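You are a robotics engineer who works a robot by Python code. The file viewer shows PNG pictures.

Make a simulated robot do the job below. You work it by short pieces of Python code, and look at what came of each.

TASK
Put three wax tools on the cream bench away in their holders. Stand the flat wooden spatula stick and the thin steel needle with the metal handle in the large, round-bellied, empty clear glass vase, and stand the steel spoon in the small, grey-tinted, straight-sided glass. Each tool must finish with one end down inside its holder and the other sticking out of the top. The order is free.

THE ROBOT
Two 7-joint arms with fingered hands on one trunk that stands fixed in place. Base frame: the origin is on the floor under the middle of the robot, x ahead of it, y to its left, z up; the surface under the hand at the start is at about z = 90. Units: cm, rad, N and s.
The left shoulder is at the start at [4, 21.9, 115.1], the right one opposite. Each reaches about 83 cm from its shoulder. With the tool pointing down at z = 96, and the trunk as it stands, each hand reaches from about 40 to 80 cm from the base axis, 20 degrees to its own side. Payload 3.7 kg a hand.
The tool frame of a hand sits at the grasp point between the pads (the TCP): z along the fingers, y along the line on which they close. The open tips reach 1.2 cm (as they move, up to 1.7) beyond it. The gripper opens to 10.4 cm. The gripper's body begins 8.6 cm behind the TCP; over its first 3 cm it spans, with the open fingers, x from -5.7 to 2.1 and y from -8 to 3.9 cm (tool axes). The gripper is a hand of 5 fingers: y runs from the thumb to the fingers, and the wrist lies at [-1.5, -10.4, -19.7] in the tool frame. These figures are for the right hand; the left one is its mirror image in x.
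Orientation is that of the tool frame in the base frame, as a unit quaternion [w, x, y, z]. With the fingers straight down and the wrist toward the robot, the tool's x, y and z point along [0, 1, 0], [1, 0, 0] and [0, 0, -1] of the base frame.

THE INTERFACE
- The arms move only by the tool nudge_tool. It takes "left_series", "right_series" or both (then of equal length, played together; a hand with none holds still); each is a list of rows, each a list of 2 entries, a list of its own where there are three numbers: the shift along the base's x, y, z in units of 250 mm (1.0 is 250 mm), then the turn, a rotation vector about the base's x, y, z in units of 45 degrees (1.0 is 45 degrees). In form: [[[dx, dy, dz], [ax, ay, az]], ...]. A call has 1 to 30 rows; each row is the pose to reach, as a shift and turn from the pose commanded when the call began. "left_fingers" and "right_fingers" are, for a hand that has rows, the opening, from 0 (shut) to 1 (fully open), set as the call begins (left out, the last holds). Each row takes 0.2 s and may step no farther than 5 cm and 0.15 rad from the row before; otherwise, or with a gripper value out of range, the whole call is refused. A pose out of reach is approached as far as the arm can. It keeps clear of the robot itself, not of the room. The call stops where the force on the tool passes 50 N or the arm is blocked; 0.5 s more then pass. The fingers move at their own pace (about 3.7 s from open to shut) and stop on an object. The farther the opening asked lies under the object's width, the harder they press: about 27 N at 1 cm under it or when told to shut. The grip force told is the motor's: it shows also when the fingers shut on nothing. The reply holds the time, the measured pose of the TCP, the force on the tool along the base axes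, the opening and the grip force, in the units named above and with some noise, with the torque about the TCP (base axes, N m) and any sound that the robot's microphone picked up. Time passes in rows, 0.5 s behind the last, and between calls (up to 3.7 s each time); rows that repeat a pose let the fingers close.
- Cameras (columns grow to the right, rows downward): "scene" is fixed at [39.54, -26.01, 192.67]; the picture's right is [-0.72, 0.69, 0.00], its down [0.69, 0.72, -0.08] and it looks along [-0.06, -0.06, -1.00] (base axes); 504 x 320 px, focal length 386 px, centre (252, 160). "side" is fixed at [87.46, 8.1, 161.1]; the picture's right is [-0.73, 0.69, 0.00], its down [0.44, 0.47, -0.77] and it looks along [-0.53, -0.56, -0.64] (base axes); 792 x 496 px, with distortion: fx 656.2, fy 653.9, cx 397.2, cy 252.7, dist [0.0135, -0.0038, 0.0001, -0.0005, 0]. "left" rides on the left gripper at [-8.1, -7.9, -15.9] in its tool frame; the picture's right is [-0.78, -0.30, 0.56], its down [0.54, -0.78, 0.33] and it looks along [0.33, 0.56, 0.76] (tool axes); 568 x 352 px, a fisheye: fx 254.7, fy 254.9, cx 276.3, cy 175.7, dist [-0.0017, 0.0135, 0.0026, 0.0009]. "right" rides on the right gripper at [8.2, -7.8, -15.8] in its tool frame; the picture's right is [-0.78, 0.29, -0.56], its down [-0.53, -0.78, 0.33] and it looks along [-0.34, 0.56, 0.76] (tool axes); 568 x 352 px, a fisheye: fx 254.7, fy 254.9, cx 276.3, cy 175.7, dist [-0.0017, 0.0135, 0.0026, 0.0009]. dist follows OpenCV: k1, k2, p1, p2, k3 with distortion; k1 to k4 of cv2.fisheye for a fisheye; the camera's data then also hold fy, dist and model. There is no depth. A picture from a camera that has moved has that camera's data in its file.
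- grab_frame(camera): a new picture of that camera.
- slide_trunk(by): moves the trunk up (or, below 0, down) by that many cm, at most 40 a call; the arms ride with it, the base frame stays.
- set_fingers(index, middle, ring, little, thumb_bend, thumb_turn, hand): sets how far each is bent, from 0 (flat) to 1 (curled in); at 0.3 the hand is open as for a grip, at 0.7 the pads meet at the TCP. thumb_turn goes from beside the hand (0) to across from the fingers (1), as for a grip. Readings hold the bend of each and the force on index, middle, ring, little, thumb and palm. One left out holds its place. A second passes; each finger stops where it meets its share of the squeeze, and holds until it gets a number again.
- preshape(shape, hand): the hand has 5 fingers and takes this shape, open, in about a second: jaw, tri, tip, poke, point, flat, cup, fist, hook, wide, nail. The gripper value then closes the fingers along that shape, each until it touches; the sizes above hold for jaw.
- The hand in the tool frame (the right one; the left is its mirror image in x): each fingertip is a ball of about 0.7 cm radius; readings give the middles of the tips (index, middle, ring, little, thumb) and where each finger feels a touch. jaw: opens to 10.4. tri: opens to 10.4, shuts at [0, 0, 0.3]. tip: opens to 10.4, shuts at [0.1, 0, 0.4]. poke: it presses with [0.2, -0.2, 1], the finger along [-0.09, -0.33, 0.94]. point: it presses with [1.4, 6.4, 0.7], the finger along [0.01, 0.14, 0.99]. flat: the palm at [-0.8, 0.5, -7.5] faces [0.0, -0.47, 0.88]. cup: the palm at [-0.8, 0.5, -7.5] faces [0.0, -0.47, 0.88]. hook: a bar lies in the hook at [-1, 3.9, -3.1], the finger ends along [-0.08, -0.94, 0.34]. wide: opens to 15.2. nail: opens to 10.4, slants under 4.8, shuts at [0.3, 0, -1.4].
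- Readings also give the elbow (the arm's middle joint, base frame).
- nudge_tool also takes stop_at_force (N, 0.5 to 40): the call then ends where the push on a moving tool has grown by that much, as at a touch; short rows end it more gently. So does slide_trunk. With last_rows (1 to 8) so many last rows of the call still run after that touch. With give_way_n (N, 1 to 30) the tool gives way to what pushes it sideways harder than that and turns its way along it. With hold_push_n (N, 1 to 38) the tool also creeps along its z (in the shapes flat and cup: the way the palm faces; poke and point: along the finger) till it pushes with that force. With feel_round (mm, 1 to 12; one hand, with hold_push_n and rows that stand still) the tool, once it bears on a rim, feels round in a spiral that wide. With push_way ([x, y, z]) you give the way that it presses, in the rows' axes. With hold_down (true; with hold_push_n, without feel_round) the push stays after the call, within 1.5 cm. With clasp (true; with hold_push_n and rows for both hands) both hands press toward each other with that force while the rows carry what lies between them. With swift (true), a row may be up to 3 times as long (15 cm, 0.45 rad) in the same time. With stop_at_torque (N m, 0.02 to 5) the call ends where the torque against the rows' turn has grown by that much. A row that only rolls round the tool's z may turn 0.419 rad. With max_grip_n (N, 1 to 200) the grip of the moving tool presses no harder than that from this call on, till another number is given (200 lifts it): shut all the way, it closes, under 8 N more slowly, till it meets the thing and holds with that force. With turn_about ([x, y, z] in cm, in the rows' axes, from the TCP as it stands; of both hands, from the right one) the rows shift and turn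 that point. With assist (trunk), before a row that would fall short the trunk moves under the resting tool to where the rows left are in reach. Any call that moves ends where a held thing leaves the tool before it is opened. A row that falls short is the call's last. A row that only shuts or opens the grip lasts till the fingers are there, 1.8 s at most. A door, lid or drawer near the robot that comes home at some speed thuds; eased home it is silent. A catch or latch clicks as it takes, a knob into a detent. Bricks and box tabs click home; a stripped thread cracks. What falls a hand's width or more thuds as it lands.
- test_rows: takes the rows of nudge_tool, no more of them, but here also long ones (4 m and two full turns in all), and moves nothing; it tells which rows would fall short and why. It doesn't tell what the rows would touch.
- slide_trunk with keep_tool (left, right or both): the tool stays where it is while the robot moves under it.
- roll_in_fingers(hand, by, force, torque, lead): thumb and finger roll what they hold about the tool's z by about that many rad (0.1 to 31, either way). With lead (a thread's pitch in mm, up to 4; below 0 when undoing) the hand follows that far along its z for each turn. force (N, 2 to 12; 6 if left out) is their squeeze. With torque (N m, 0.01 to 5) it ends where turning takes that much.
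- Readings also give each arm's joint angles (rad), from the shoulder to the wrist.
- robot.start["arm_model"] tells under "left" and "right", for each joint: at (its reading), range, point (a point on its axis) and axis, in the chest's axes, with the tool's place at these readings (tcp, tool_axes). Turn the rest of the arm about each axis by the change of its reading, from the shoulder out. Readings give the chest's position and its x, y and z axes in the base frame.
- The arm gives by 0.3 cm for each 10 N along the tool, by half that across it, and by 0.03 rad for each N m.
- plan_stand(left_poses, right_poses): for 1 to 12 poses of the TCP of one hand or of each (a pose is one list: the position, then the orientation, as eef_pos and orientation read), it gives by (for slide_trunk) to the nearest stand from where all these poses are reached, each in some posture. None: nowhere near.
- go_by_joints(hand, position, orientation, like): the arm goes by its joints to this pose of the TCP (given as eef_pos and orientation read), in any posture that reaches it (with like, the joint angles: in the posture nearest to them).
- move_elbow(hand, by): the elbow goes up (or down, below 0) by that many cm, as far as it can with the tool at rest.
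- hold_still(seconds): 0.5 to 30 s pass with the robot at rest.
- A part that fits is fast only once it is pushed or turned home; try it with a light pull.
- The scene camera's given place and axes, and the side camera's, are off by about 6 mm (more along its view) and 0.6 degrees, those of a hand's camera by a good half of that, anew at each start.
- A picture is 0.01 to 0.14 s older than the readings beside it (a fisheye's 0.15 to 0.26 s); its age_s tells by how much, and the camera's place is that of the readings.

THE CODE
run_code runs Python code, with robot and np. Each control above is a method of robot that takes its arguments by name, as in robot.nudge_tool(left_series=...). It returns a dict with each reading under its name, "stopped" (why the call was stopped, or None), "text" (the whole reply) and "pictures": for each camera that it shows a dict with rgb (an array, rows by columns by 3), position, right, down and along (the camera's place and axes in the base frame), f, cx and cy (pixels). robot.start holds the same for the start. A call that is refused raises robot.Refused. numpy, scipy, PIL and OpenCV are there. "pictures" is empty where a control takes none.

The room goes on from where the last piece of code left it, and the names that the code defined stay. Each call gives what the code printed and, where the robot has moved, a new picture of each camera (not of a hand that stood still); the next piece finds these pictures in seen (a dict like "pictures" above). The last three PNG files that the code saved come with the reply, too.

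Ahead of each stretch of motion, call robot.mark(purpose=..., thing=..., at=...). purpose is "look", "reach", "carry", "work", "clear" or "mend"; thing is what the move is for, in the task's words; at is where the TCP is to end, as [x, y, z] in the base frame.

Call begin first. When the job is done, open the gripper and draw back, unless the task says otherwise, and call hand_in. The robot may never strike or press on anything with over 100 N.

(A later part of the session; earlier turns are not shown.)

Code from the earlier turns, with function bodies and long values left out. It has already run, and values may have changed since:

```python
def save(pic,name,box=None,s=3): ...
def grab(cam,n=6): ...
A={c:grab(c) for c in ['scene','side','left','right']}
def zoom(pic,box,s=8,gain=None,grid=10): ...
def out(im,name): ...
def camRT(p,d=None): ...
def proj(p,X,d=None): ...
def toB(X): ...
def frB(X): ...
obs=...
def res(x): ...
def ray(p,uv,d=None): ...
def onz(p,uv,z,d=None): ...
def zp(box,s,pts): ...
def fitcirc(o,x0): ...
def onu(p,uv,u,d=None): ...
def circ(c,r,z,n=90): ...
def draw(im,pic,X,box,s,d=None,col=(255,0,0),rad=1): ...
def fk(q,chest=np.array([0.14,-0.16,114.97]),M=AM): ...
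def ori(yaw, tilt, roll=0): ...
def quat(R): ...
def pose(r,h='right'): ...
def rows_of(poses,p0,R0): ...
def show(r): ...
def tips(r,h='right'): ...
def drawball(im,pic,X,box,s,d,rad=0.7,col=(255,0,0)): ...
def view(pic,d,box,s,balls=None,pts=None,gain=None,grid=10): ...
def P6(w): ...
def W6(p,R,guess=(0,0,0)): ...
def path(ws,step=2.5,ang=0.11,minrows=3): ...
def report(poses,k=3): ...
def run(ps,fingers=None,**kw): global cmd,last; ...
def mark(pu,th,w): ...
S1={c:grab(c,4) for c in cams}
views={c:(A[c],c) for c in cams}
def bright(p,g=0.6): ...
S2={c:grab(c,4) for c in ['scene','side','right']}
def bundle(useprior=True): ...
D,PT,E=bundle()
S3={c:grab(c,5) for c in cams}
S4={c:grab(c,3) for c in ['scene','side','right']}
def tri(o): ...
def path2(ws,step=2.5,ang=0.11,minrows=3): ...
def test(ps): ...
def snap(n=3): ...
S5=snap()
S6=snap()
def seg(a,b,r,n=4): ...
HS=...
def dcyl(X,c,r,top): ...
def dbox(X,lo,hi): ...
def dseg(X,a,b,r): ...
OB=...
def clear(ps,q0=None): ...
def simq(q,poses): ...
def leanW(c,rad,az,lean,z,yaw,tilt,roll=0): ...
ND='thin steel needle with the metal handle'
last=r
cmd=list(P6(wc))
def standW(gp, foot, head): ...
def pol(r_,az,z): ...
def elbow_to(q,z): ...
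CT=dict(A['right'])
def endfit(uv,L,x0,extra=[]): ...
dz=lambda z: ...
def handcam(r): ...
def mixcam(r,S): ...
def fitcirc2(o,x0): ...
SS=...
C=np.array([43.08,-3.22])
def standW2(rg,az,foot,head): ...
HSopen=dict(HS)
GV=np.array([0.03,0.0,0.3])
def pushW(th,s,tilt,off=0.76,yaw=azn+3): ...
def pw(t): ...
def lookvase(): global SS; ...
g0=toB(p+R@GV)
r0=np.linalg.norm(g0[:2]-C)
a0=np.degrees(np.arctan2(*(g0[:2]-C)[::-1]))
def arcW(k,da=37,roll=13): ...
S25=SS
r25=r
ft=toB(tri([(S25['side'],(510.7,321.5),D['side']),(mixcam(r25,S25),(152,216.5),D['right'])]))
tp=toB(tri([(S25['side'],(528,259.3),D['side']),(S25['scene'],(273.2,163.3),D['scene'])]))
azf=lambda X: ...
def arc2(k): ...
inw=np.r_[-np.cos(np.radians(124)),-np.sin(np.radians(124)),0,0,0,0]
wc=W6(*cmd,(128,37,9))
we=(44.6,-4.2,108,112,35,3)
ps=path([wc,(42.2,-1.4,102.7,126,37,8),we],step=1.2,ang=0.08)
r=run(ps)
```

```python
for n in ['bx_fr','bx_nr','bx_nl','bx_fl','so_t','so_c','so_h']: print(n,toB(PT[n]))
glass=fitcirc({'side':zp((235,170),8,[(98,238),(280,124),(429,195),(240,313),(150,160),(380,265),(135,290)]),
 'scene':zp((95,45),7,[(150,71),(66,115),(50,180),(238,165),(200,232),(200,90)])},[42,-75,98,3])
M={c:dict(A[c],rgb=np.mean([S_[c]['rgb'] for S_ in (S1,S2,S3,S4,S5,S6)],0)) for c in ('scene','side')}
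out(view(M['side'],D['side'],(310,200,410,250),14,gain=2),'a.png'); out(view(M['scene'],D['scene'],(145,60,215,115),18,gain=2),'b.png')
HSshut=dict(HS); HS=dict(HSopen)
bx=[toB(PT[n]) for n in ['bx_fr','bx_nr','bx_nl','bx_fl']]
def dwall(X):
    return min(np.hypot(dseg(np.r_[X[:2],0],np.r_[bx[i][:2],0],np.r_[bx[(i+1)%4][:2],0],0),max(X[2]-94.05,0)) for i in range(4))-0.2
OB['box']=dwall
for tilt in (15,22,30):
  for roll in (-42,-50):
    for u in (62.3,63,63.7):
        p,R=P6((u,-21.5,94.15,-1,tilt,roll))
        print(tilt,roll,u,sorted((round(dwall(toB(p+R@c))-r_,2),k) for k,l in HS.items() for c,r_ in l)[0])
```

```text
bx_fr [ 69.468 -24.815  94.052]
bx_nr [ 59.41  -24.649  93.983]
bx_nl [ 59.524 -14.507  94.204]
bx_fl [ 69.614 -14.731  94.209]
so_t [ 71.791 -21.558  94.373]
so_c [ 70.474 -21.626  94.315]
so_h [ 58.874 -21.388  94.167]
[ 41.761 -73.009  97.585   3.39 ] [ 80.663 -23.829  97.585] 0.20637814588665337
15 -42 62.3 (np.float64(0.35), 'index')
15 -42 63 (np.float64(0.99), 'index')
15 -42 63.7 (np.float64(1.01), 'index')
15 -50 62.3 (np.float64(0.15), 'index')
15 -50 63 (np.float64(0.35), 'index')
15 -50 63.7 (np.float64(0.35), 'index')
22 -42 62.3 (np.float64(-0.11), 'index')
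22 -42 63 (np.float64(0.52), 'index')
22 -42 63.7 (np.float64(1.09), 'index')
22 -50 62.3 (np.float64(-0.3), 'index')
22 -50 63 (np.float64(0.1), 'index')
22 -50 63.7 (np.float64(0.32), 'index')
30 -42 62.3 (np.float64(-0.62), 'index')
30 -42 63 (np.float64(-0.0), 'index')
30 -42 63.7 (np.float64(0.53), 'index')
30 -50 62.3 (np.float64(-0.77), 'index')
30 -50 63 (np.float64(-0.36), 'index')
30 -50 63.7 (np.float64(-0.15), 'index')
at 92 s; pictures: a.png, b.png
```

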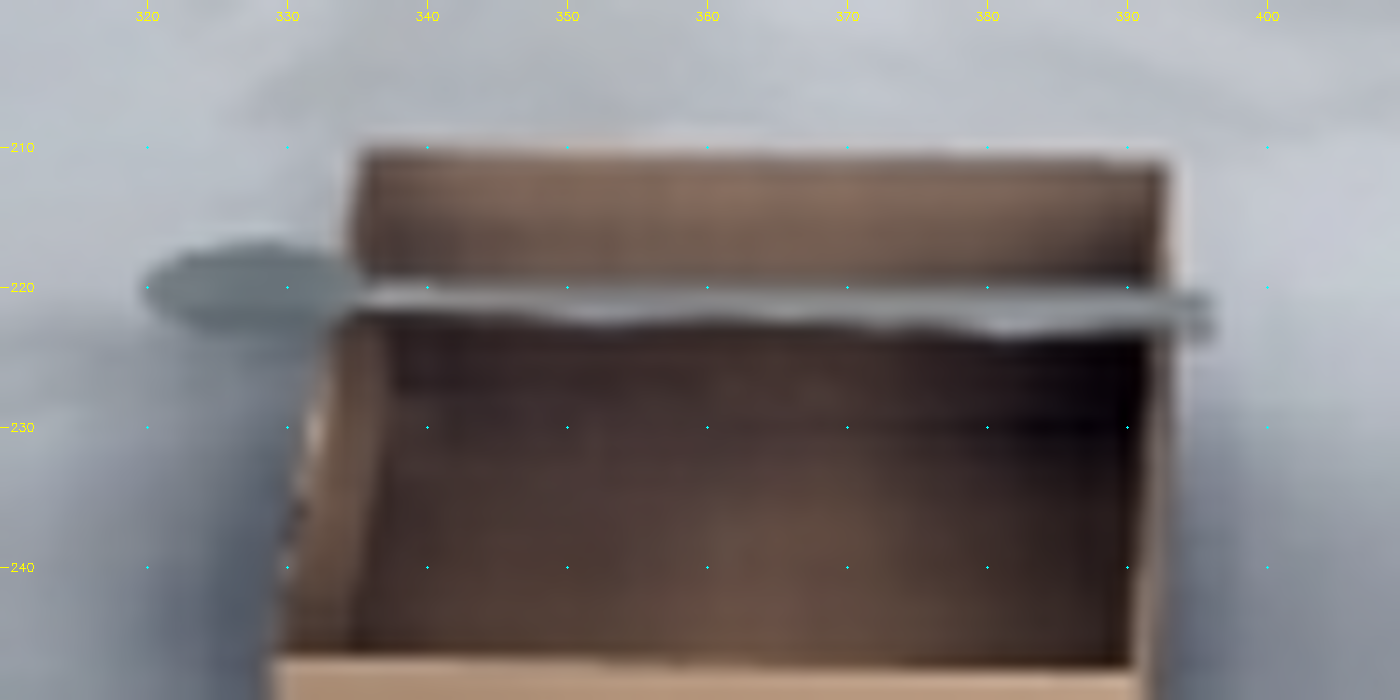

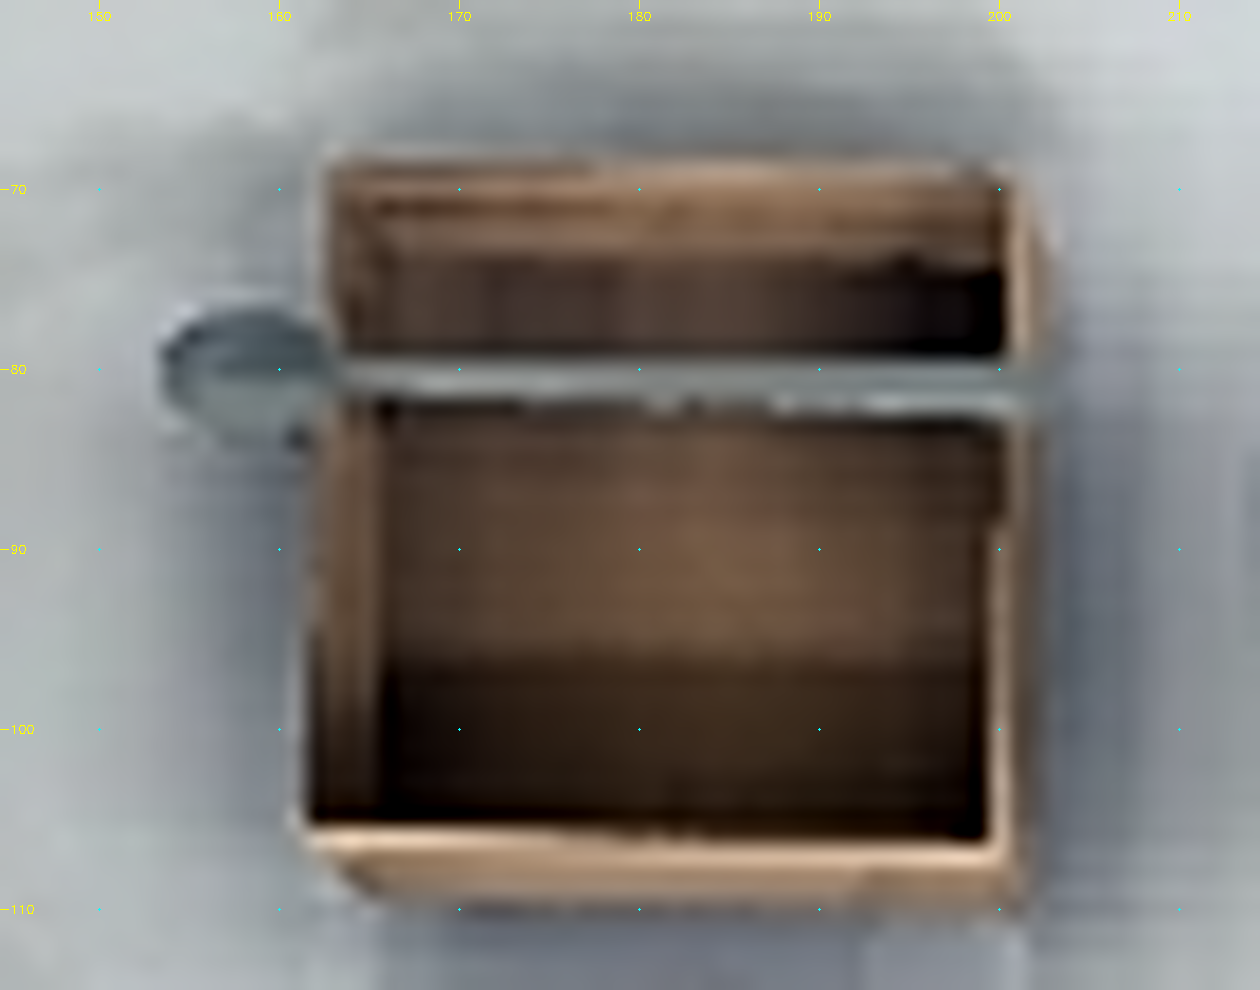

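```python
SO='steel spoon'
gS=(63.0,-21.5,94.2,-1,17,-48); preS=(62.6,-19.9,96.2,-1,17,-48)
wc=W6(*cmd,(112,35,3))
ps=path([wc,(54,-11,107,60,28,-15),(61.3,-18,99.5,8,18,-43),preS],step=2.5,ang=0.12); print(len(ps))
q=clear(ps+path([preS,gS])); report(ps,4)
GC=toB(glass[:3])[:2]
p2=path([gS,(63,-21,99,-1,17,-45),(71,-22,106.5,-30,-15,-20),(80.7,-21.8,108,-75,-52,0),(80.7,-21.8,99.3,-75,-52,0)],ang=0.12)
clear(p2,q)
test(ps[1::2]+[P6(gS)]+p2[1::2])
```

```text
21
{'vase': (3.7, 'index', 3), 'shelf': (5.9, 'wrist', 2), 'box': (0.6, 'index', 24), 'bench': (2.4, 'index', 24)}
 qmin [-0.676  1.541 -0.856  1.787  2.096 -1.838 -2.559] qmax [ 0.682  2.494 -0.478  2.058  2.542 -0.348 -0.854] elbow end [ 44.336 -16.745 140.538]
0 q [ 0.68  1.54 -0.6   1.8   2.45 -1.84 -2.5 ] tcp [ 45.1  -4.7 108.3] elb [ 42. -34. 122.] wr [ 59. -10. 125.] cam [ 58. -17. 116.]
4 q [ 0.64  1.87 -0.75  1.85  2.54 -1.46 -2.55] tcp [ 49.6  -7.8 108.1] elb [ 37. -38. 130.] wr [ 58. -18. 126.] cam [ 55. -24. 118.]
8 q [ 0.64  2.07 -0.86  1.95  2.49 -1.1  -2.33] tcp [ 53.7 -11.  107.4] elb [ 33. -39. 135.] wr [ 55. -21. 128.] cam [ 51. -26. 119.]
12 q [ 0.38  2.21 -0.77  2.05  2.28 -0.74 -1.85] tcp [ 57.  -13.7 105.4] elb [ 33. -36. 140.] wr [ 53. -19. 127.] cam [ 47. -24. 119.]
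16 q [-0.19  2.4  -0.57  2.01  2.1  -0.44 -1.2 ] tcp [ 60.1 -16.6 101.5] elb [ 38. -25. 145.] wr [ 54. -14. 123.] cam [ 47. -19. 116.]
20 q [-0.63  2.49 -0.48  1.82  2.14 -0.39 -0.85] tcp [ 62.5 -19.6  96.4] elb [ 43. -16. 142.] wr [ 58. -12. 117.] cam [ 50. -15. 111.]
{'box': (1.1, 'index', 0), 'bench': (3.3, 'index', 0), 'shelf': (-1.3, 'fore', 9), 'brk': (-0.1, 'wrist', 8), 'glass': (0.8, 'curl', 25)}
 qmin [-0.868  1.623 -0.534  0.528  2.121 -1.498 -1.108] qmax [-0.284  2.448  0.617  1.817  2.808 -0.374 -0.342] elbow end [ 42.258 -33.591 123.442]
right hand would fall short: row 18, 19, 20, 21, 22, 23, 24 (row 18: joint 1, 5 at its end (1 is at the shoulder); short by 1.2 cm and 0.157 rad; no clear posture reaches the last pose from here; it does with the tool turned by [-0.157, -0.279, -0.419] rad about the base axes; with assist the robot looks for a place from which the rows are in reach)
right fingertips at the last pose, as now bent (base frame): [[43.8, -71.6, 99.5], [40.5, -75.8, 102.2], [39.5, -77.0, 101.4], [38.8, -78.0, 100.8], [42.7, -71.3, 99.5]]
at 92 s; pictures: scene, side
```

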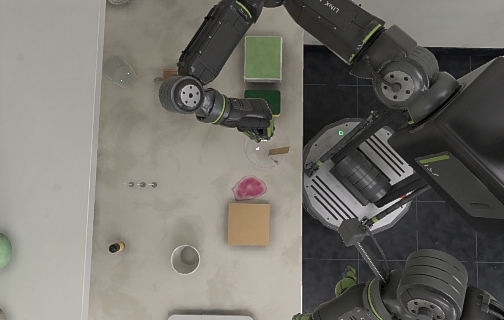

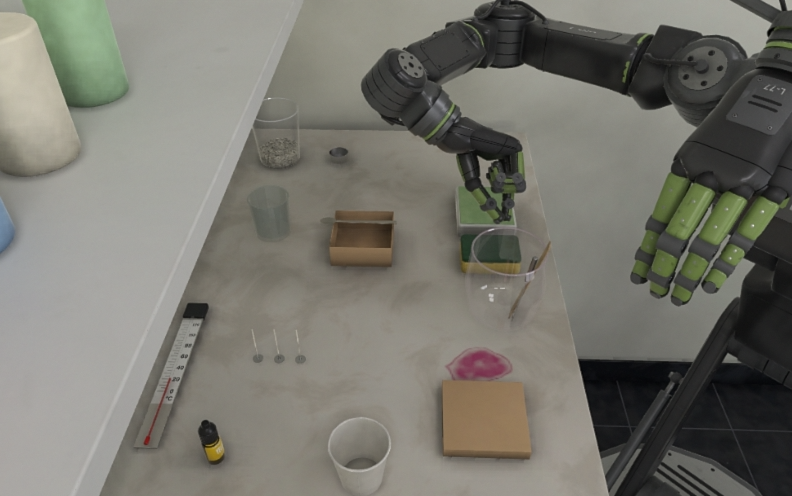

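```python
for yaw in (-105,-125,-145):
    hp=-np.array([np.cos(np.radians(yaw)),np.sin(np.radians(yaw))]); c=GC+2.1*hp
    p2=path([gS,(63,-21,99,-3,17,-45),(69,-21.5,106.5,yaw*0.55,-12,-25),(*c,108.3,yaw,-52,0),(*c,99.3,yaw,-52,0)],ang=0.12)
    print(yaw,len(p2)); clear(p2,q)
    test(ps[2::3]+[P6(gS)]+p2[1::2]+p2[-1:])
```

```text
-105 30
{'box': (1.1, 'index', 0), 'bench': (3.3, 'index', 0), 'shelf': (-1.7, 'fore', 13), 'brk': (-0.0, 'wrist', 10), 'glass': (0.7, 'curl', 29)}
 qmin [-0.633  1.677 -2.521  0.953  2.123 -1.127 -0.967] qmax [ 2.15   2.447 -0.406  1.807  2.811 -0.375  0.03 ] elbow end [ 39.159 -36.597 120.32 ]
right hand would fall short: row 16 (row 16: joint 1, 5 at its end (1 is at the shoulder); short by 1.5 cm and 4.538 rad; another posture of the arm reaches the last pose; with assist the robot looks for a place from which the rows are in reach)
right fingertips at the last pose, as now bent (base frame): [[44.0, -72.2, 99.5], [39.1, -74.2, 102.2], [37.6, -74.7, 101.4], [36.5, -75.3, 100.8], [43.2, -71.5, 99.5]]
-125 32
{'box': (1.1, 'index', 0), 'bench': (3.4, 'index', 0), 'shelf': (-1.4, 'fore', 14), 'brk': (0.1, 'wrist', 11), 'glass': (0.7, 'curl', 31)}
 qmin [-0.632  1.745 -0.923  1.104  2.123 -1.057 -0.962] qmax [ 0.208  2.446 -0.469  1.806  2.804  0.15   0.519] elbow end [ 40.169 -35.444 127.123]
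right hand would fall short: row 15 (row 15: joint 5, 6, 7 at its end (1 is at the shoulder); short by 1.1 cm and 3.805 rad; another posture of the arm reaches the last pose; with assist the robot looks for a place from which the rows are in reach)
right fingertips at the last pose, as now bent (base frame): [[44.1, -73.0, 99.5], [38.8, -73.2, 102.2], [37.2, -73.2, 101.4], [36.0, -73.3, 100.8], [43.6, -72.0, 99.5]]
-145 35
{'box': (1.1, 'index', 0), 'bench': (3.3, 'index', 0), 'shelf': (-1.2, 'fore', 14), 'brk': (0.0, 'cam', 19), 'glass': (0.7, 'curl', 34)}
 qmin [-1.15   2.142 -0.819  1.174  2.123 -1.009 -0.959] qmax [-0.028  2.551 -0.486  1.807  2.81   0.631  1.899] elbow end [ 48.386 -10.032 132.173]
right hand would fall short: row 15 (row 15: joint 6, 7 at its end (1 is at the shoulder); short by 1.0 cm and 3.7 rad; another posture of the arm reaches the last pose; with assist the robot looks for a place from which the rows are in reach)
right fingertips at the last pose, as now bent (base frame): [[43.9, -73.8, 99.5], [38.9, -72.1, 102.2], [37.4, -71.6, 101.4], [36.2, -71.3, 100.8], [43.8, -72.7, 99.5]]
at 92 s; pictures: scene, side
```

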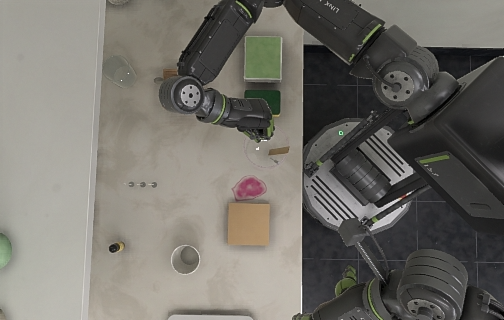

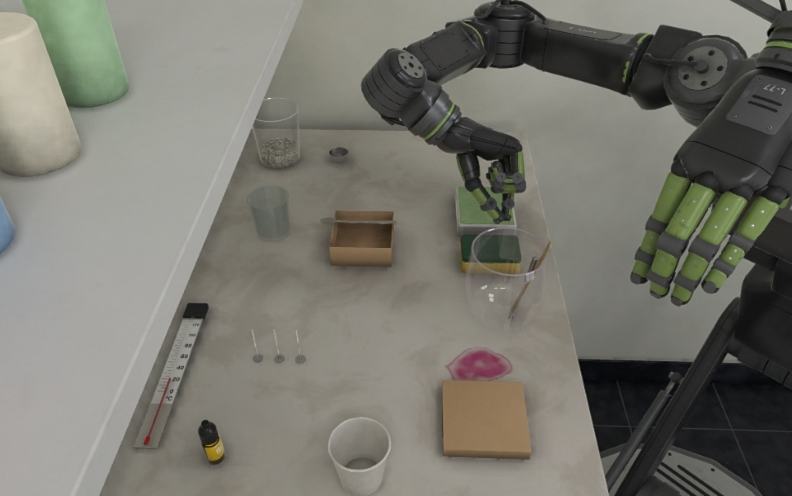

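```python
def carryS(yaw):
    hp=-np.array([np.cos(np.radians(yaw)),np.sin(np.radians(yaw))]); c=GC+2.1*hp
    return path([gS,(62.3,-21.2,98,-5,17,-45),(61.5,-21,104,yaw*0.55,-10,-20),(70,-21.5,107.5,yaw*0.92,-44,0),(*c,108,yaw,-52,0),(*c,99.3,yaw,-52,0)],ang=0.12)
for ez in (121,110):
    q0=elbow_to(last['right_joint angles'],ez); print('elbow',ez,q0)
    q=clear(ps+path([preS,gS]),q0)
    for yaw in (-110,-125):
        p2=carryS(yaw); print(yaw,len(p2)); print(clear(p2,q))
```

```text
elbow 121 [ 0.609  1.483 -0.486  1.81   2.438 -1.883 -2.458]
{'vase': (3.7, 'index', 3), 'shelf': (5.9, 'wrist', 2), 'box': (0.6, 'index', 24), 'bench': (2.4, 'index', 24)}
 qmin [-0.671  1.536 -0.827  1.787  2.094 -1.842 -2.596] qmax [ 0.58   2.486 -0.473  2.058  2.585 -0.35  -0.841] elbow end [ 44.323 -16.998 140.5  ]
-110 32
{'box': (1.0, 'index', 0), 'bench': (3.3, 'index', 0), 'shelf': (3.1, 'cam', 25), 'brk': (5.8, 'wrist', 9), 'glass': (0.7, 'curl', 31)}
 qmin [-0.626  1.689 -2.233  1.13   2.107 -0.764 -0.885] qmax [ 1.816  2.442 -0.497  1.821  2.811 -0.256  0.153] elbow end [ 38.718 -37.073 121.301]
[ 1.816  1.689 -2.233  1.13   2.778 -0.277 -0.037]
-125 34
{'box': (1.0, 'index', 0), 'bench': (3.3, 'index', 0), 'shelf': (3.2, 'cam', 28), 'brk': (5.5, 'cam', 28), 'glass': (0.7, 'curl', 33)}
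 qmin [-0.626  1.744 -1.211  1.346  2.107 -0.738 -0.884] qmax [ 0.508  2.442 -0.497  1.853  2.812  0.149  0.503] elbow end [ 40.146 -35.474 127.081]
[ 0.217  1.744 -0.929  1.346  2.688  0.149  0.466]
elbow 110 [ 0.352  1.085  0.12   1.81   2.28  -2.192 -2.115]
{'vase': (3.7, 'index', 3), 'shelf': (5.9, 'wrist', 2), 'box': (0.6, 'index', 24), 'bench': (2.4, 'index', 24)}
 qmin [-0.218  1.012  0.175  1.787  0.917 -2.184 -2.127] qmax [ 0.304  1.21   0.844  2.059  2.262 -1.697 -0.892] elbow end [ 38.284 -34.498 111.265]
-110 32
{'box': (1.0, 'index', 0), 'bench': (3.3, 'index', 0), 'shelf': (3.1, 'cam', 25), 'brk': (5.8, 'wrist', 9), 'green': (0.4, 'elbow', 22), 'glass': (0.7, 'curl', 31)}
 qmin [-0.194  0.748  0.319  1.13   0.857 -1.952 -0.93 ] qmax [ 0.356  1.191  1.153  1.821  1.151 -1.157  0.488] elbow end [ 39.351 -24.368 102.337]
[ 0.295  0.755  0.982  1.13   0.882 -1.157  0.304]
-125 34
{'box': (1.0, 'index', 0), 'bench': (2.4, 'elbow', 24), 'shelf': (3.2, 'cam', 28), 'brk': (5.5, 'cam', 28), 'green': (-1.3, 'elbow', 33), 'glass': (0.7, 'curl', 33)}
 qmin [-0.194  0.643  0.32   1.346  0.576 -1.956 -0.93 ] qmax [ 0.328  1.191  1.136  1.853  1.127 -1.053  0.777] elbow end [ 37.376 -22.628  99.685]
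[ 0.253  0.643  0.954  1.346  0.602 -1.053  0.657]
at 92 s; pictures: none, as the robot has not moved
```

```python
mark('reach',SO,gS)
r=run(ps+[P6(np.array(preS)*0.95+np.array(gS)*0.05)],1.8/10.4)
S28=snap(5); r28=r; print(toB(r['right_elbow']))
KS=np.array([PT[n] for n in ['bx_fr','bx_nr','bx_nl','bx_fl','so_t','so_c','so_h']])
out(view(bright(mixcam(r,S28)),D['right'],(170,130,370,352),5,tips(r)[[0,4]],KS),'a.png')
out(np.hstack([view(S28['side'],D['side'],(310,185,410,270),9,tips(r)[[0,4]],KS),view(S28['scene'],D['scene'],(140,45,225,130),9,tips(r)[[0,4]],KS)]),'c.png')
```

```text
W [ 62.639 -20.021  96.093  -1.028  16.854 -48.129] target [ 62.621 -19.98   96.1    -1.     17.    -48.   ]
stopped None B [ 62.553 -19.744  96.34 ] z [ 0.277 -0.718 -0.639] y [ 0.012  0.667 -0.745]
time_s: 97.0
right_eef_pos: [31.51, -57.53, 96.34]
right_orientation: [-0.03, 0.289, 0.858, -0.424]
right_force: [0.0, -0.4, 0.1]
right_ft_torque: [0.0, -0.02, -0.01]
right_opening: 1.67
right_grasp_force: 0.1
right_shape: tip
right_bend: [0.61, 0.93, 0.95, 0.96, 0.63, 1.0]
right_finger forces: [0.0, 0.1, 0.0, 0.0, 0.0, 0.0]
right_fingertips: [[0.09, 1.71, 0.49], [-0.86, -0.29, -4.71], [-2.47, -0.73, -5.59], [-3.58, -0.75, -6.13], [-0.04, -1.74, 0.25]]
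right_joint angles: [-0.487, 2.283, -0.367, 1.831, 1.773, -0.632, -0.642]
right_elbow: [15.15, -46.46, 139.86]
right joints allow a turn about the tool's z of: [0.175, -1.571]
trunk travel left (down, up): [-46.8, 0.3]
chest position: [0.16, -0.33, 123.1]
[ 43.081 -23.068 139.86 ]
at 97 s; pictures: scene, right, side, a.png, c.png
```

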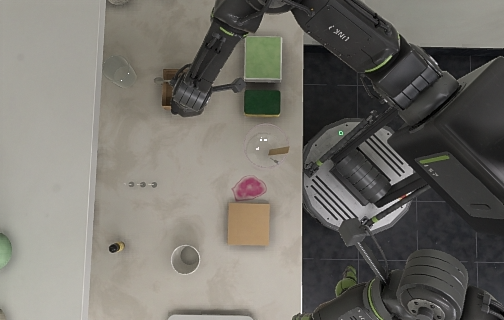

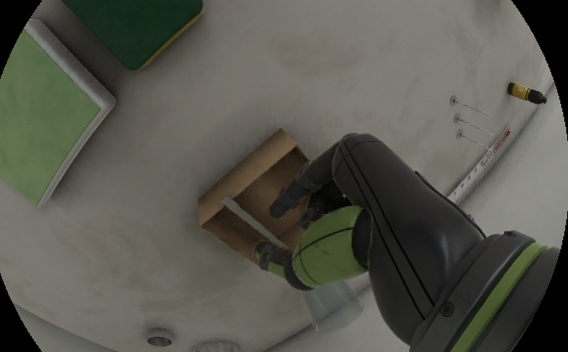

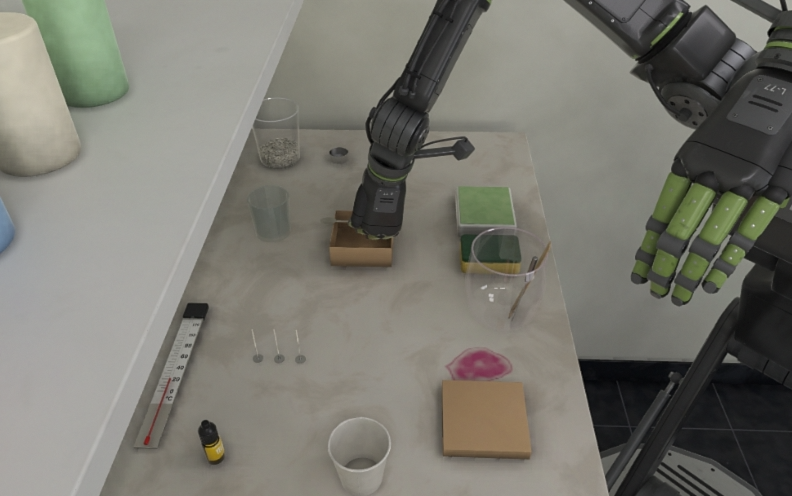

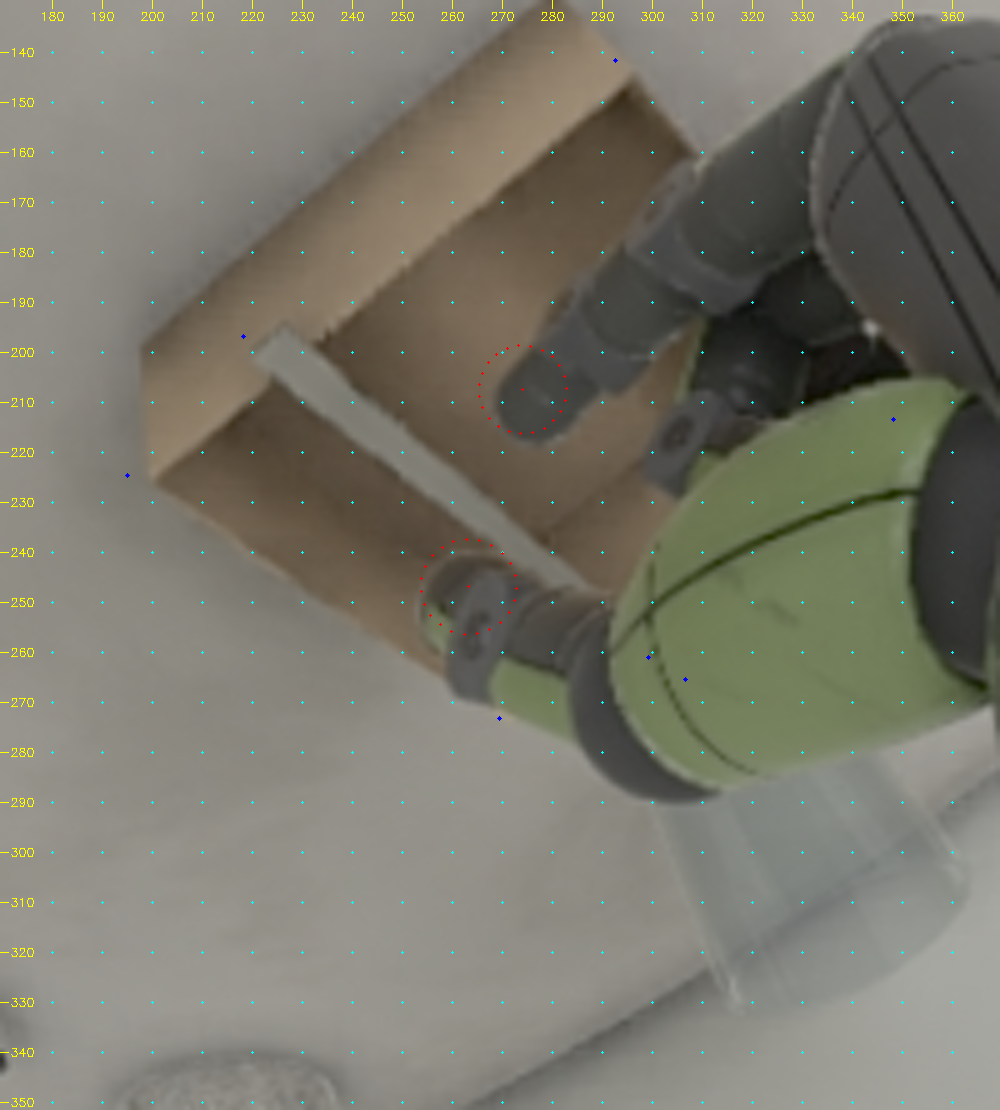

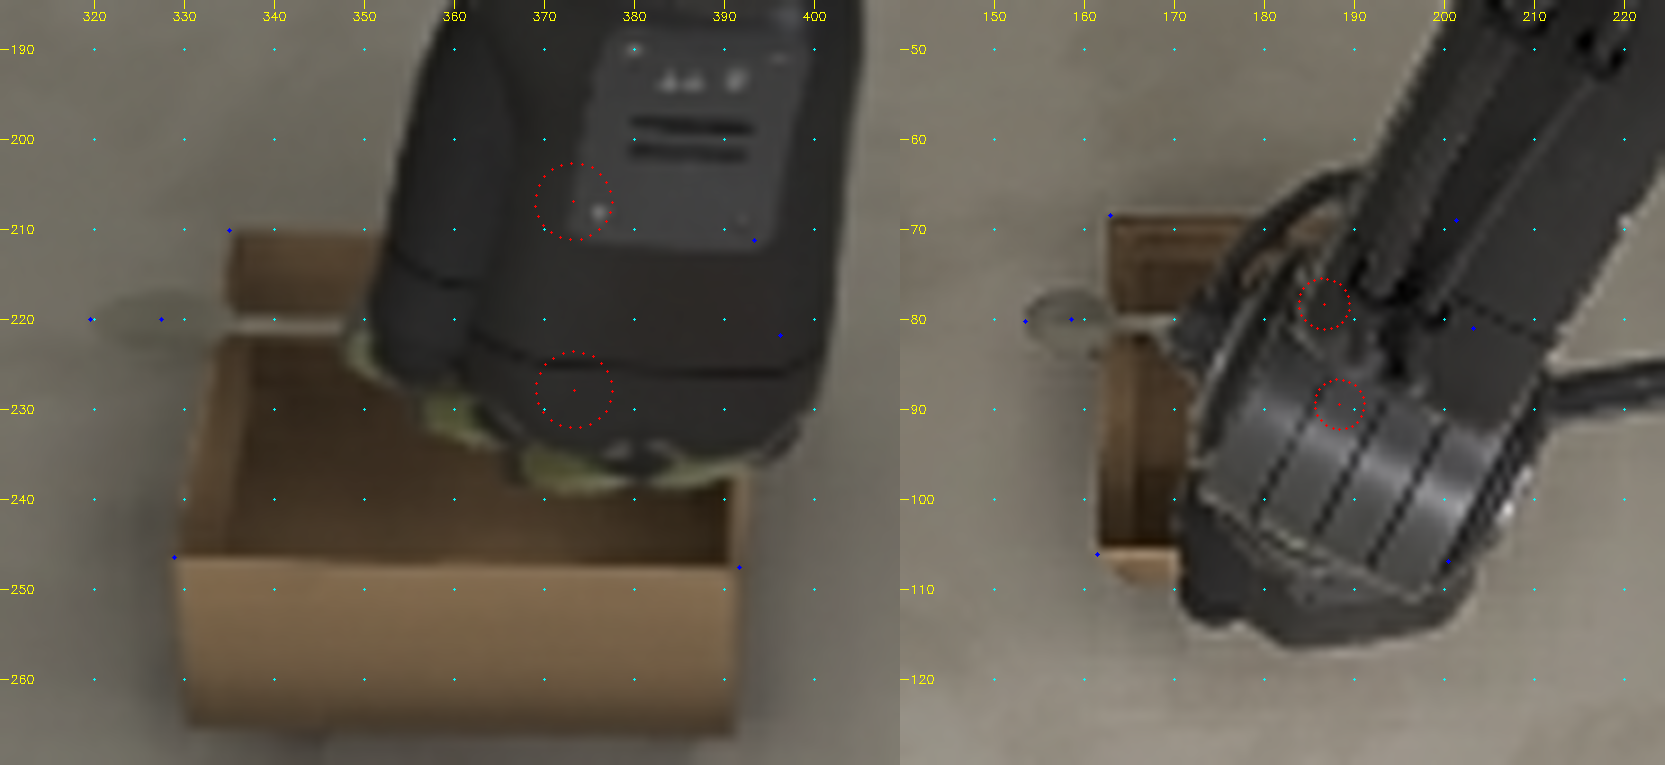

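```python
fo=[((280.3,201.5),(0.06,2.51,0.45)),((260,260),(-0.03,-2.69,0.3)),((278.6,205.5),(-0.04,2.14,0.46)),((277,210.2),(-0.04,1.73,0.43)),((275.8,214),(0.05,1.29,0.26)),((276.7,210),(0.09,1.71,0.49)),((262.7,250.2),(-0.02,-1.77,0.31)),((263.8,247.5),(0.03,-1.43,0.27))]
print(np.array([np.array(u)-proj(CT,X,D['right'])[0] for u,X in fo]).T)
print('pinch px',proj(CT,[0.04,-0.05,0.35],D['right']))
out(view(bright(S28['right']),D['right'],(190,120,320,260),8,gain=1.8),'a.png')
out(view(S28['right'],D['right'],(435,80,515,160),8,gain=1.8),'b.png')
out(view(S28['right'],D['right'],(280,265,380,352),9,gain=3),'c.png')
```

```text
[[ 2.462  1.253  1.21   0.908  1.048  2.389  0.081 -0.025]
 [ 1.823  0.226  1.33   1.785  1.874  1.997  1.926  3.733]]
pinch px [[268.919 227.494]]
at 97 s; pictures: a.png, b.png, c.png
```

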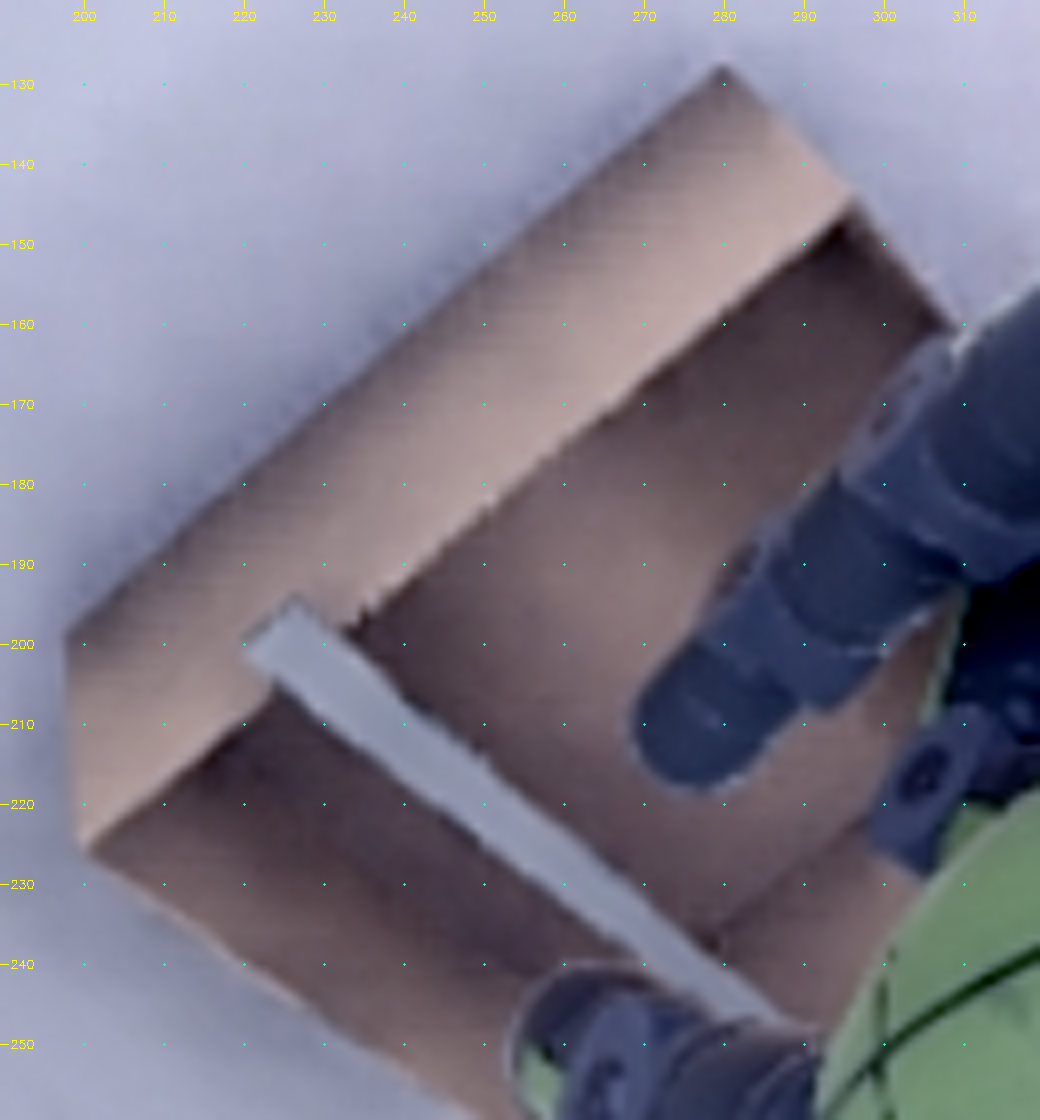

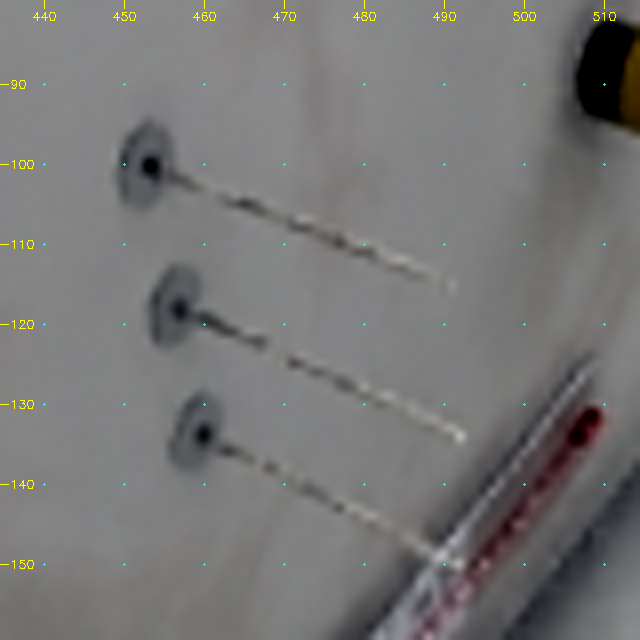

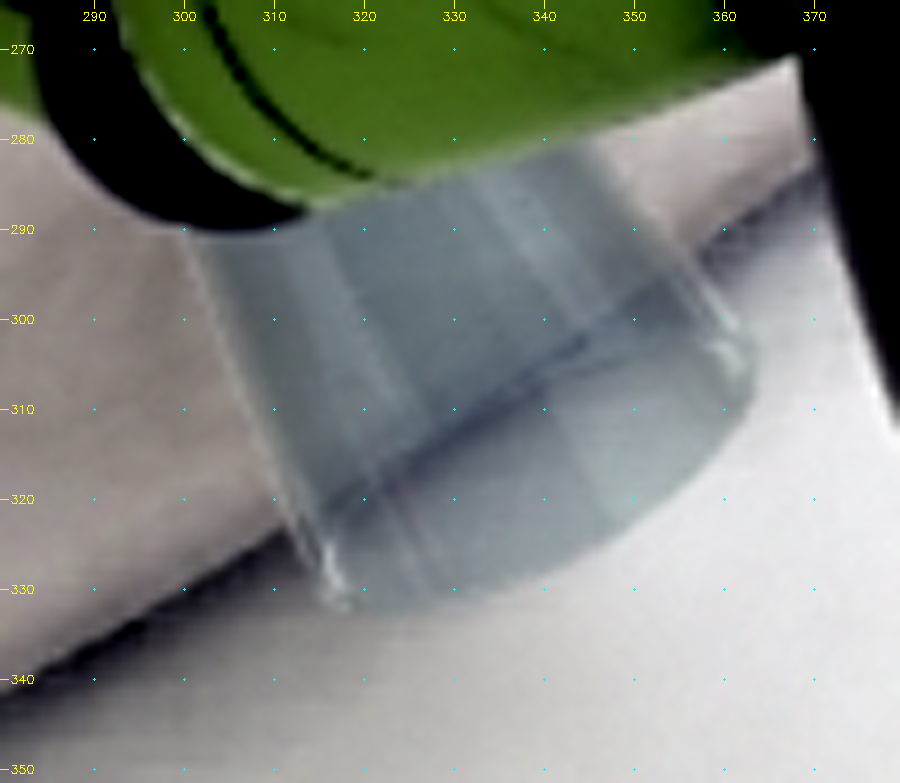

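```python
views['r28']=(handcam(r28),'right')
for n,uv in dict(bx_nr=(199.3,225.5),bx_nl=(296,143.5),so_h=(223.3,197.7),w3=(452.6,100.2),w2=(456.3,118),w1=(459,133.5)).items(): obs[n]['r28']=uv
obs['bx_nr']['scene']=(201,68.9); obs['bx_nl']['scene']=(200,106.9)
obs['bb_nl']=dict(side=(391,266.2),scene=(201.3,110),r28=(280,127.3)); PT['bb_nl']=PT['bx_nl']-[0,0,4]
obs['bb_nr']=dict(right=(274.5,344),r28=(197.6,199.3)); PT['bb_nr']=PT['bx_nr']-[0,0,4]
obs['so_n']=dict(scene=(164,80.3),side=(336.5,220.6),right=(320,308.3)); PT['so_n']=PT['so_c']
D3,PT3,E3=bundle(); print(D3['right'],E3['r28'])
for n in ['bx_fr','bx_nr','bx_nl','bx_fl','bb_nl','bb_nr','so_t','so_n','so_h','w3','stain']: print(n,toB(PT3[n]))
Rc,tc=camRT(views['r28'][0],D3['right']+E3['r28']); Rn,tn=camRT(views['r28'][0],D3['right'])
for n in ['so_h','so_n','bx_nl']: print(n,'as the hand sees it',toB(tn+Rn@Rc.T@(PT3[n]-tc)))
print('pinch px',proj(CT,[0.04,-0.05,0.35],D3['right']))
```

```text
rms 0.4887130337988013
[-0.142 -0.23   0.483  0.002  0.005 -0.002] [-0.099 -0.012 -0.078  0.    -0.    -0.   ]
bx_fr [ 69.58  -24.681  94.035]
bx_nr [ 59.575 -24.505  93.947]
bx_nl [ 59.683 -14.522  94.08 ]
bx_fl [ 69.702 -14.673  94.129]
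bb_nl [ 59.777 -14.524  90.057]
bb_nr [ 59.885 -24.797  89.433]
so_t [ 71.892 -21.504  94.282]
so_n [ 69.09  -21.704  93.999]
so_h [ 59.003 -21.205  94.205]
w3 [72.21   5.436 90.094]
stain [51.851  6.574 90.018]
so_h as the hand sees it [ 59.117 -21.143  94.175]
so_n as the hand sees it [ 69.204 -21.643  93.973]
bx_nl as the hand sees it [ 59.797 -14.461  94.052]
pinch px [[269.738 228.209]]
at 97 s; pictures: none, as the robot has not moved
```

```python
D,PT=D3,PT3
wc=W6(*cmd,(-1,17,-48)); gS=(63.25,-21.32,94.12,-1,17,-48)
mark('reach',SO,gS)
r=run(path([wc,gS],step=0.7)+[P6(gS)],stop_at_force=2.0)
S29=snap(5); r29=r
KS=np.array([PT[n] for n in ['bx_fr','bx_nr','bx_nl','bx_fl','so_t','so_n','so_h']])
hc=handcam(r); hc['rgb']=S29['right']['rgb']; p,R=pose(r)
out(view(bright(hc),D['right'],(190,130,330,280),8,tips(r)[[0,4]],np.vstack([KS,p+R@[0.04,-0.05,0.35]])),'a.png')
out(view(S29['side'],D['side'],(310,185,410,270),9,tips(r)[[0,4]],KS),'c.png')
```

```text
W [ 63.251 -21.151  94.143  -0.889  16.799 -48.161] target [ 63.251 -21.32   94.12   -1.     17.    -48.   ]
stopped None B [ 63.165 -20.874  94.39 ] z [ 0.278 -0.718 -0.639] y [ 0.01   0.667 -0.745]
time_s: 98.8
right_eef_pos: [31.17, -58.77, 94.39]
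right_orientation: [-0.03, 0.288, 0.858, -0.424]
right_force: [0.1, -0.1, 0.5]
right_ft_torque: [-0.03, -0.02, -0.02]
right_opening: 1.67
right_grasp_force: 0.1
right_shape: tip
right_bend: [0.61, 0.93, 0.95, 0.96, 0.63, 1.0]
right_finger forces: [0.0, 0.1, 0.1, 0.0, 0.0, 0.0]
right_fingertips: [[0.09, 1.71, 0.49], [-0.86, -0.29, -4.71], [-2.47, -0.73, -5.59], [-3.58, -0.75, -6.13], [-0.04, -1.74, 0.25]]
right_joint angles: [-0.536, 2.238, -0.367, 1.791, 1.735, -0.602, -0.644]
right_elbow: [15.29, -47.4, 138.33]
right joints allow a turn about the tool's z of: [0.175, -1.396]
trunk travel left (down, up): [-46.8, 0.3]
chest position: [0.18, -0.34, 123.1]
at 99 s; pictures: scene, right, side, a.png, c.png
```

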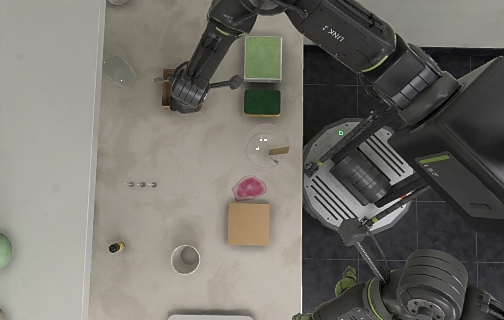

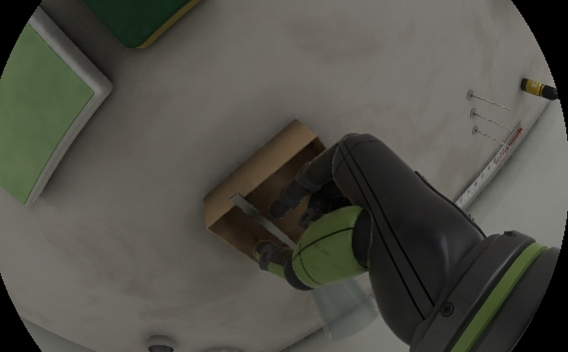

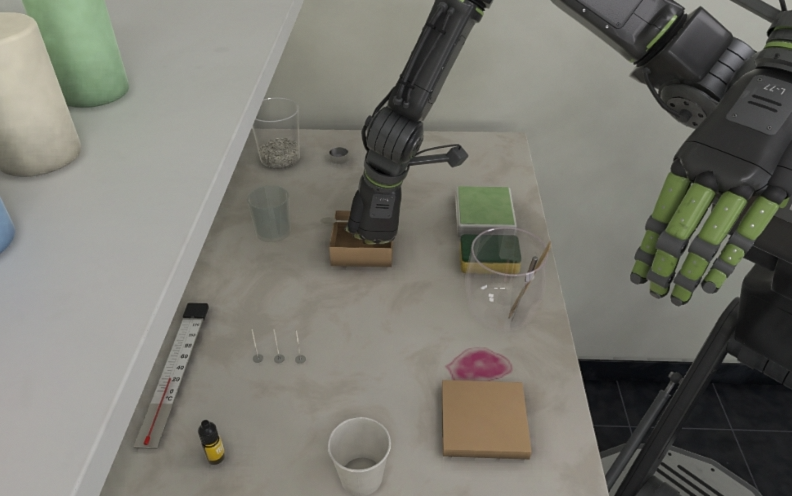

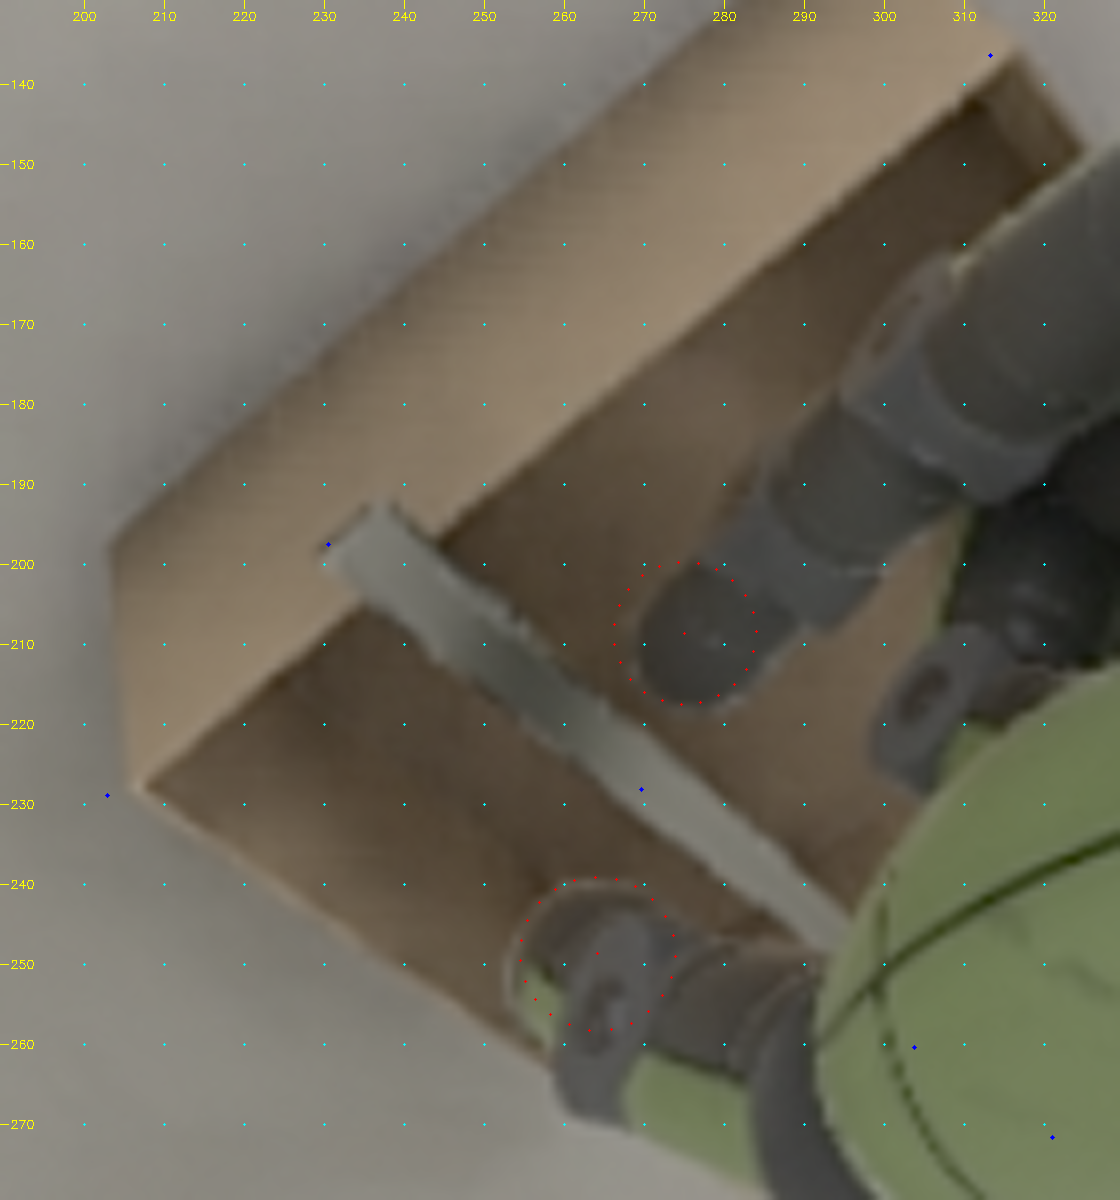

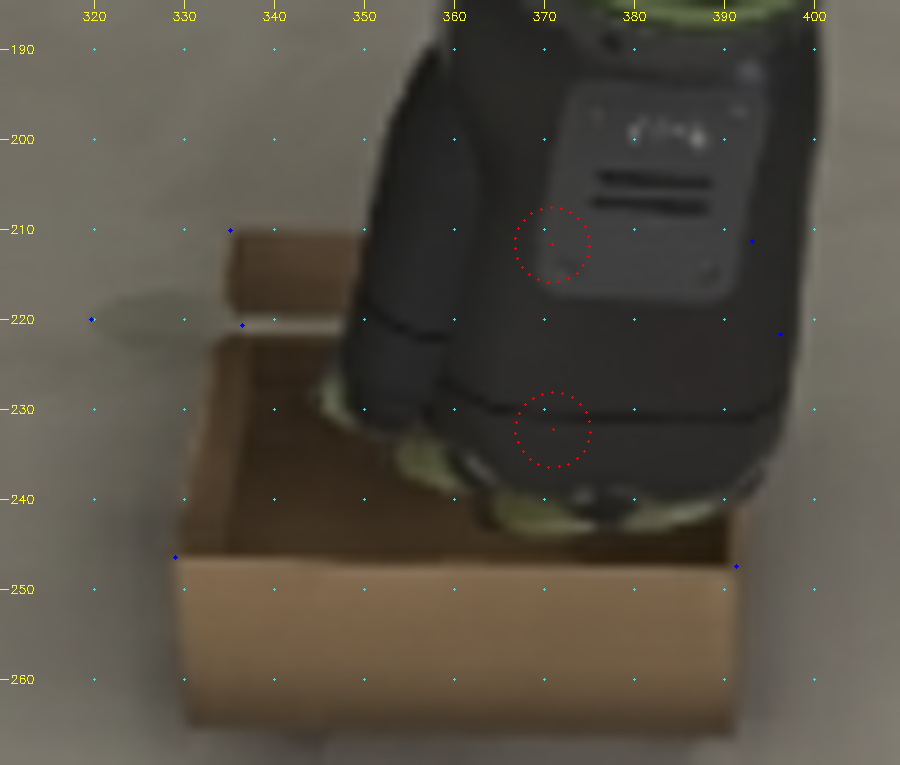

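```python
r=run([P6(gS)]*5,0.0,max_grip_n=6)
S30=snap(5); r30=r
hc=handcam(r); hc['rgb']=S30['right']['rgb']; p,R=pose(r)
out(view(bright(hc),D['right'],(190,150,330,280),8,tips(r)[[0,4]],np.vstack([KS,p+R@[0.04,-0.05,0.35]])),'a.png')
out(np.hstack([view(S30['side'],D['side'],(305,185,405,270),9,tips(r)[[0,4]],KS),view(S30['scene'],D['scene'],(140,45,225,130),9,tips(r)[[0,4]],KS)]),'c.png')
```

```text
W [ 63.245 -21.144  94.133  -0.944  16.939 -48.115] target [ 63.251 -21.32   94.12   -1.     17.    -48.   ]
stopped None B [ 63.158 -20.867  94.38 ] z [ 0.28  -0.717 -0.639] y [ 0.011  0.668 -0.744]
time_s: 100.7
right_eef_pos: [31.17, -58.76, 94.38]
right_orientation: [-0.029, 0.288, 0.858, -0.424]
right_force: [0.0, 0.5, -0.2]
right_mean force: [0.01, -0.21, 0.09]
right_ft_torque: [-0.01, 0.05, 0.02]
right_opening: 0.0
right_grasp_force: 6.0
right_shape: tip
right_bend: [0.7, 0.98, 1.0, 1.0, 0.69, 1.0]
right_finger forces: [5.4, 0.0, 0.0, 0.0, 5.3, 0.0]
right_fingertips: [[0.2, 0.32, 0.43], [-0.75, -0.35, -5.48], [-2.51, -0.76, -6.29], [-3.67, -0.75, -6.84], [0.04, -0.88, 0.2]]
right_touch: [[0.1, -0.09, 0.37], -, -, -, [0.07, -0.28, 0.33]]
right_joint angles: [-0.536, 2.238, -0.367, 1.791, 1.735, -0.6, -0.644]
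right_elbow: [15.29, -47.4, 138.33]
right joints allow a turn about the tool's z of: [0.175, -1.396]
trunk travel left (down, up): [-46.8, 0.3]
chest position: [0.18, -0.35, 123.1]
at 101 s; pictures: scene, right, side, a.png, c.png
```

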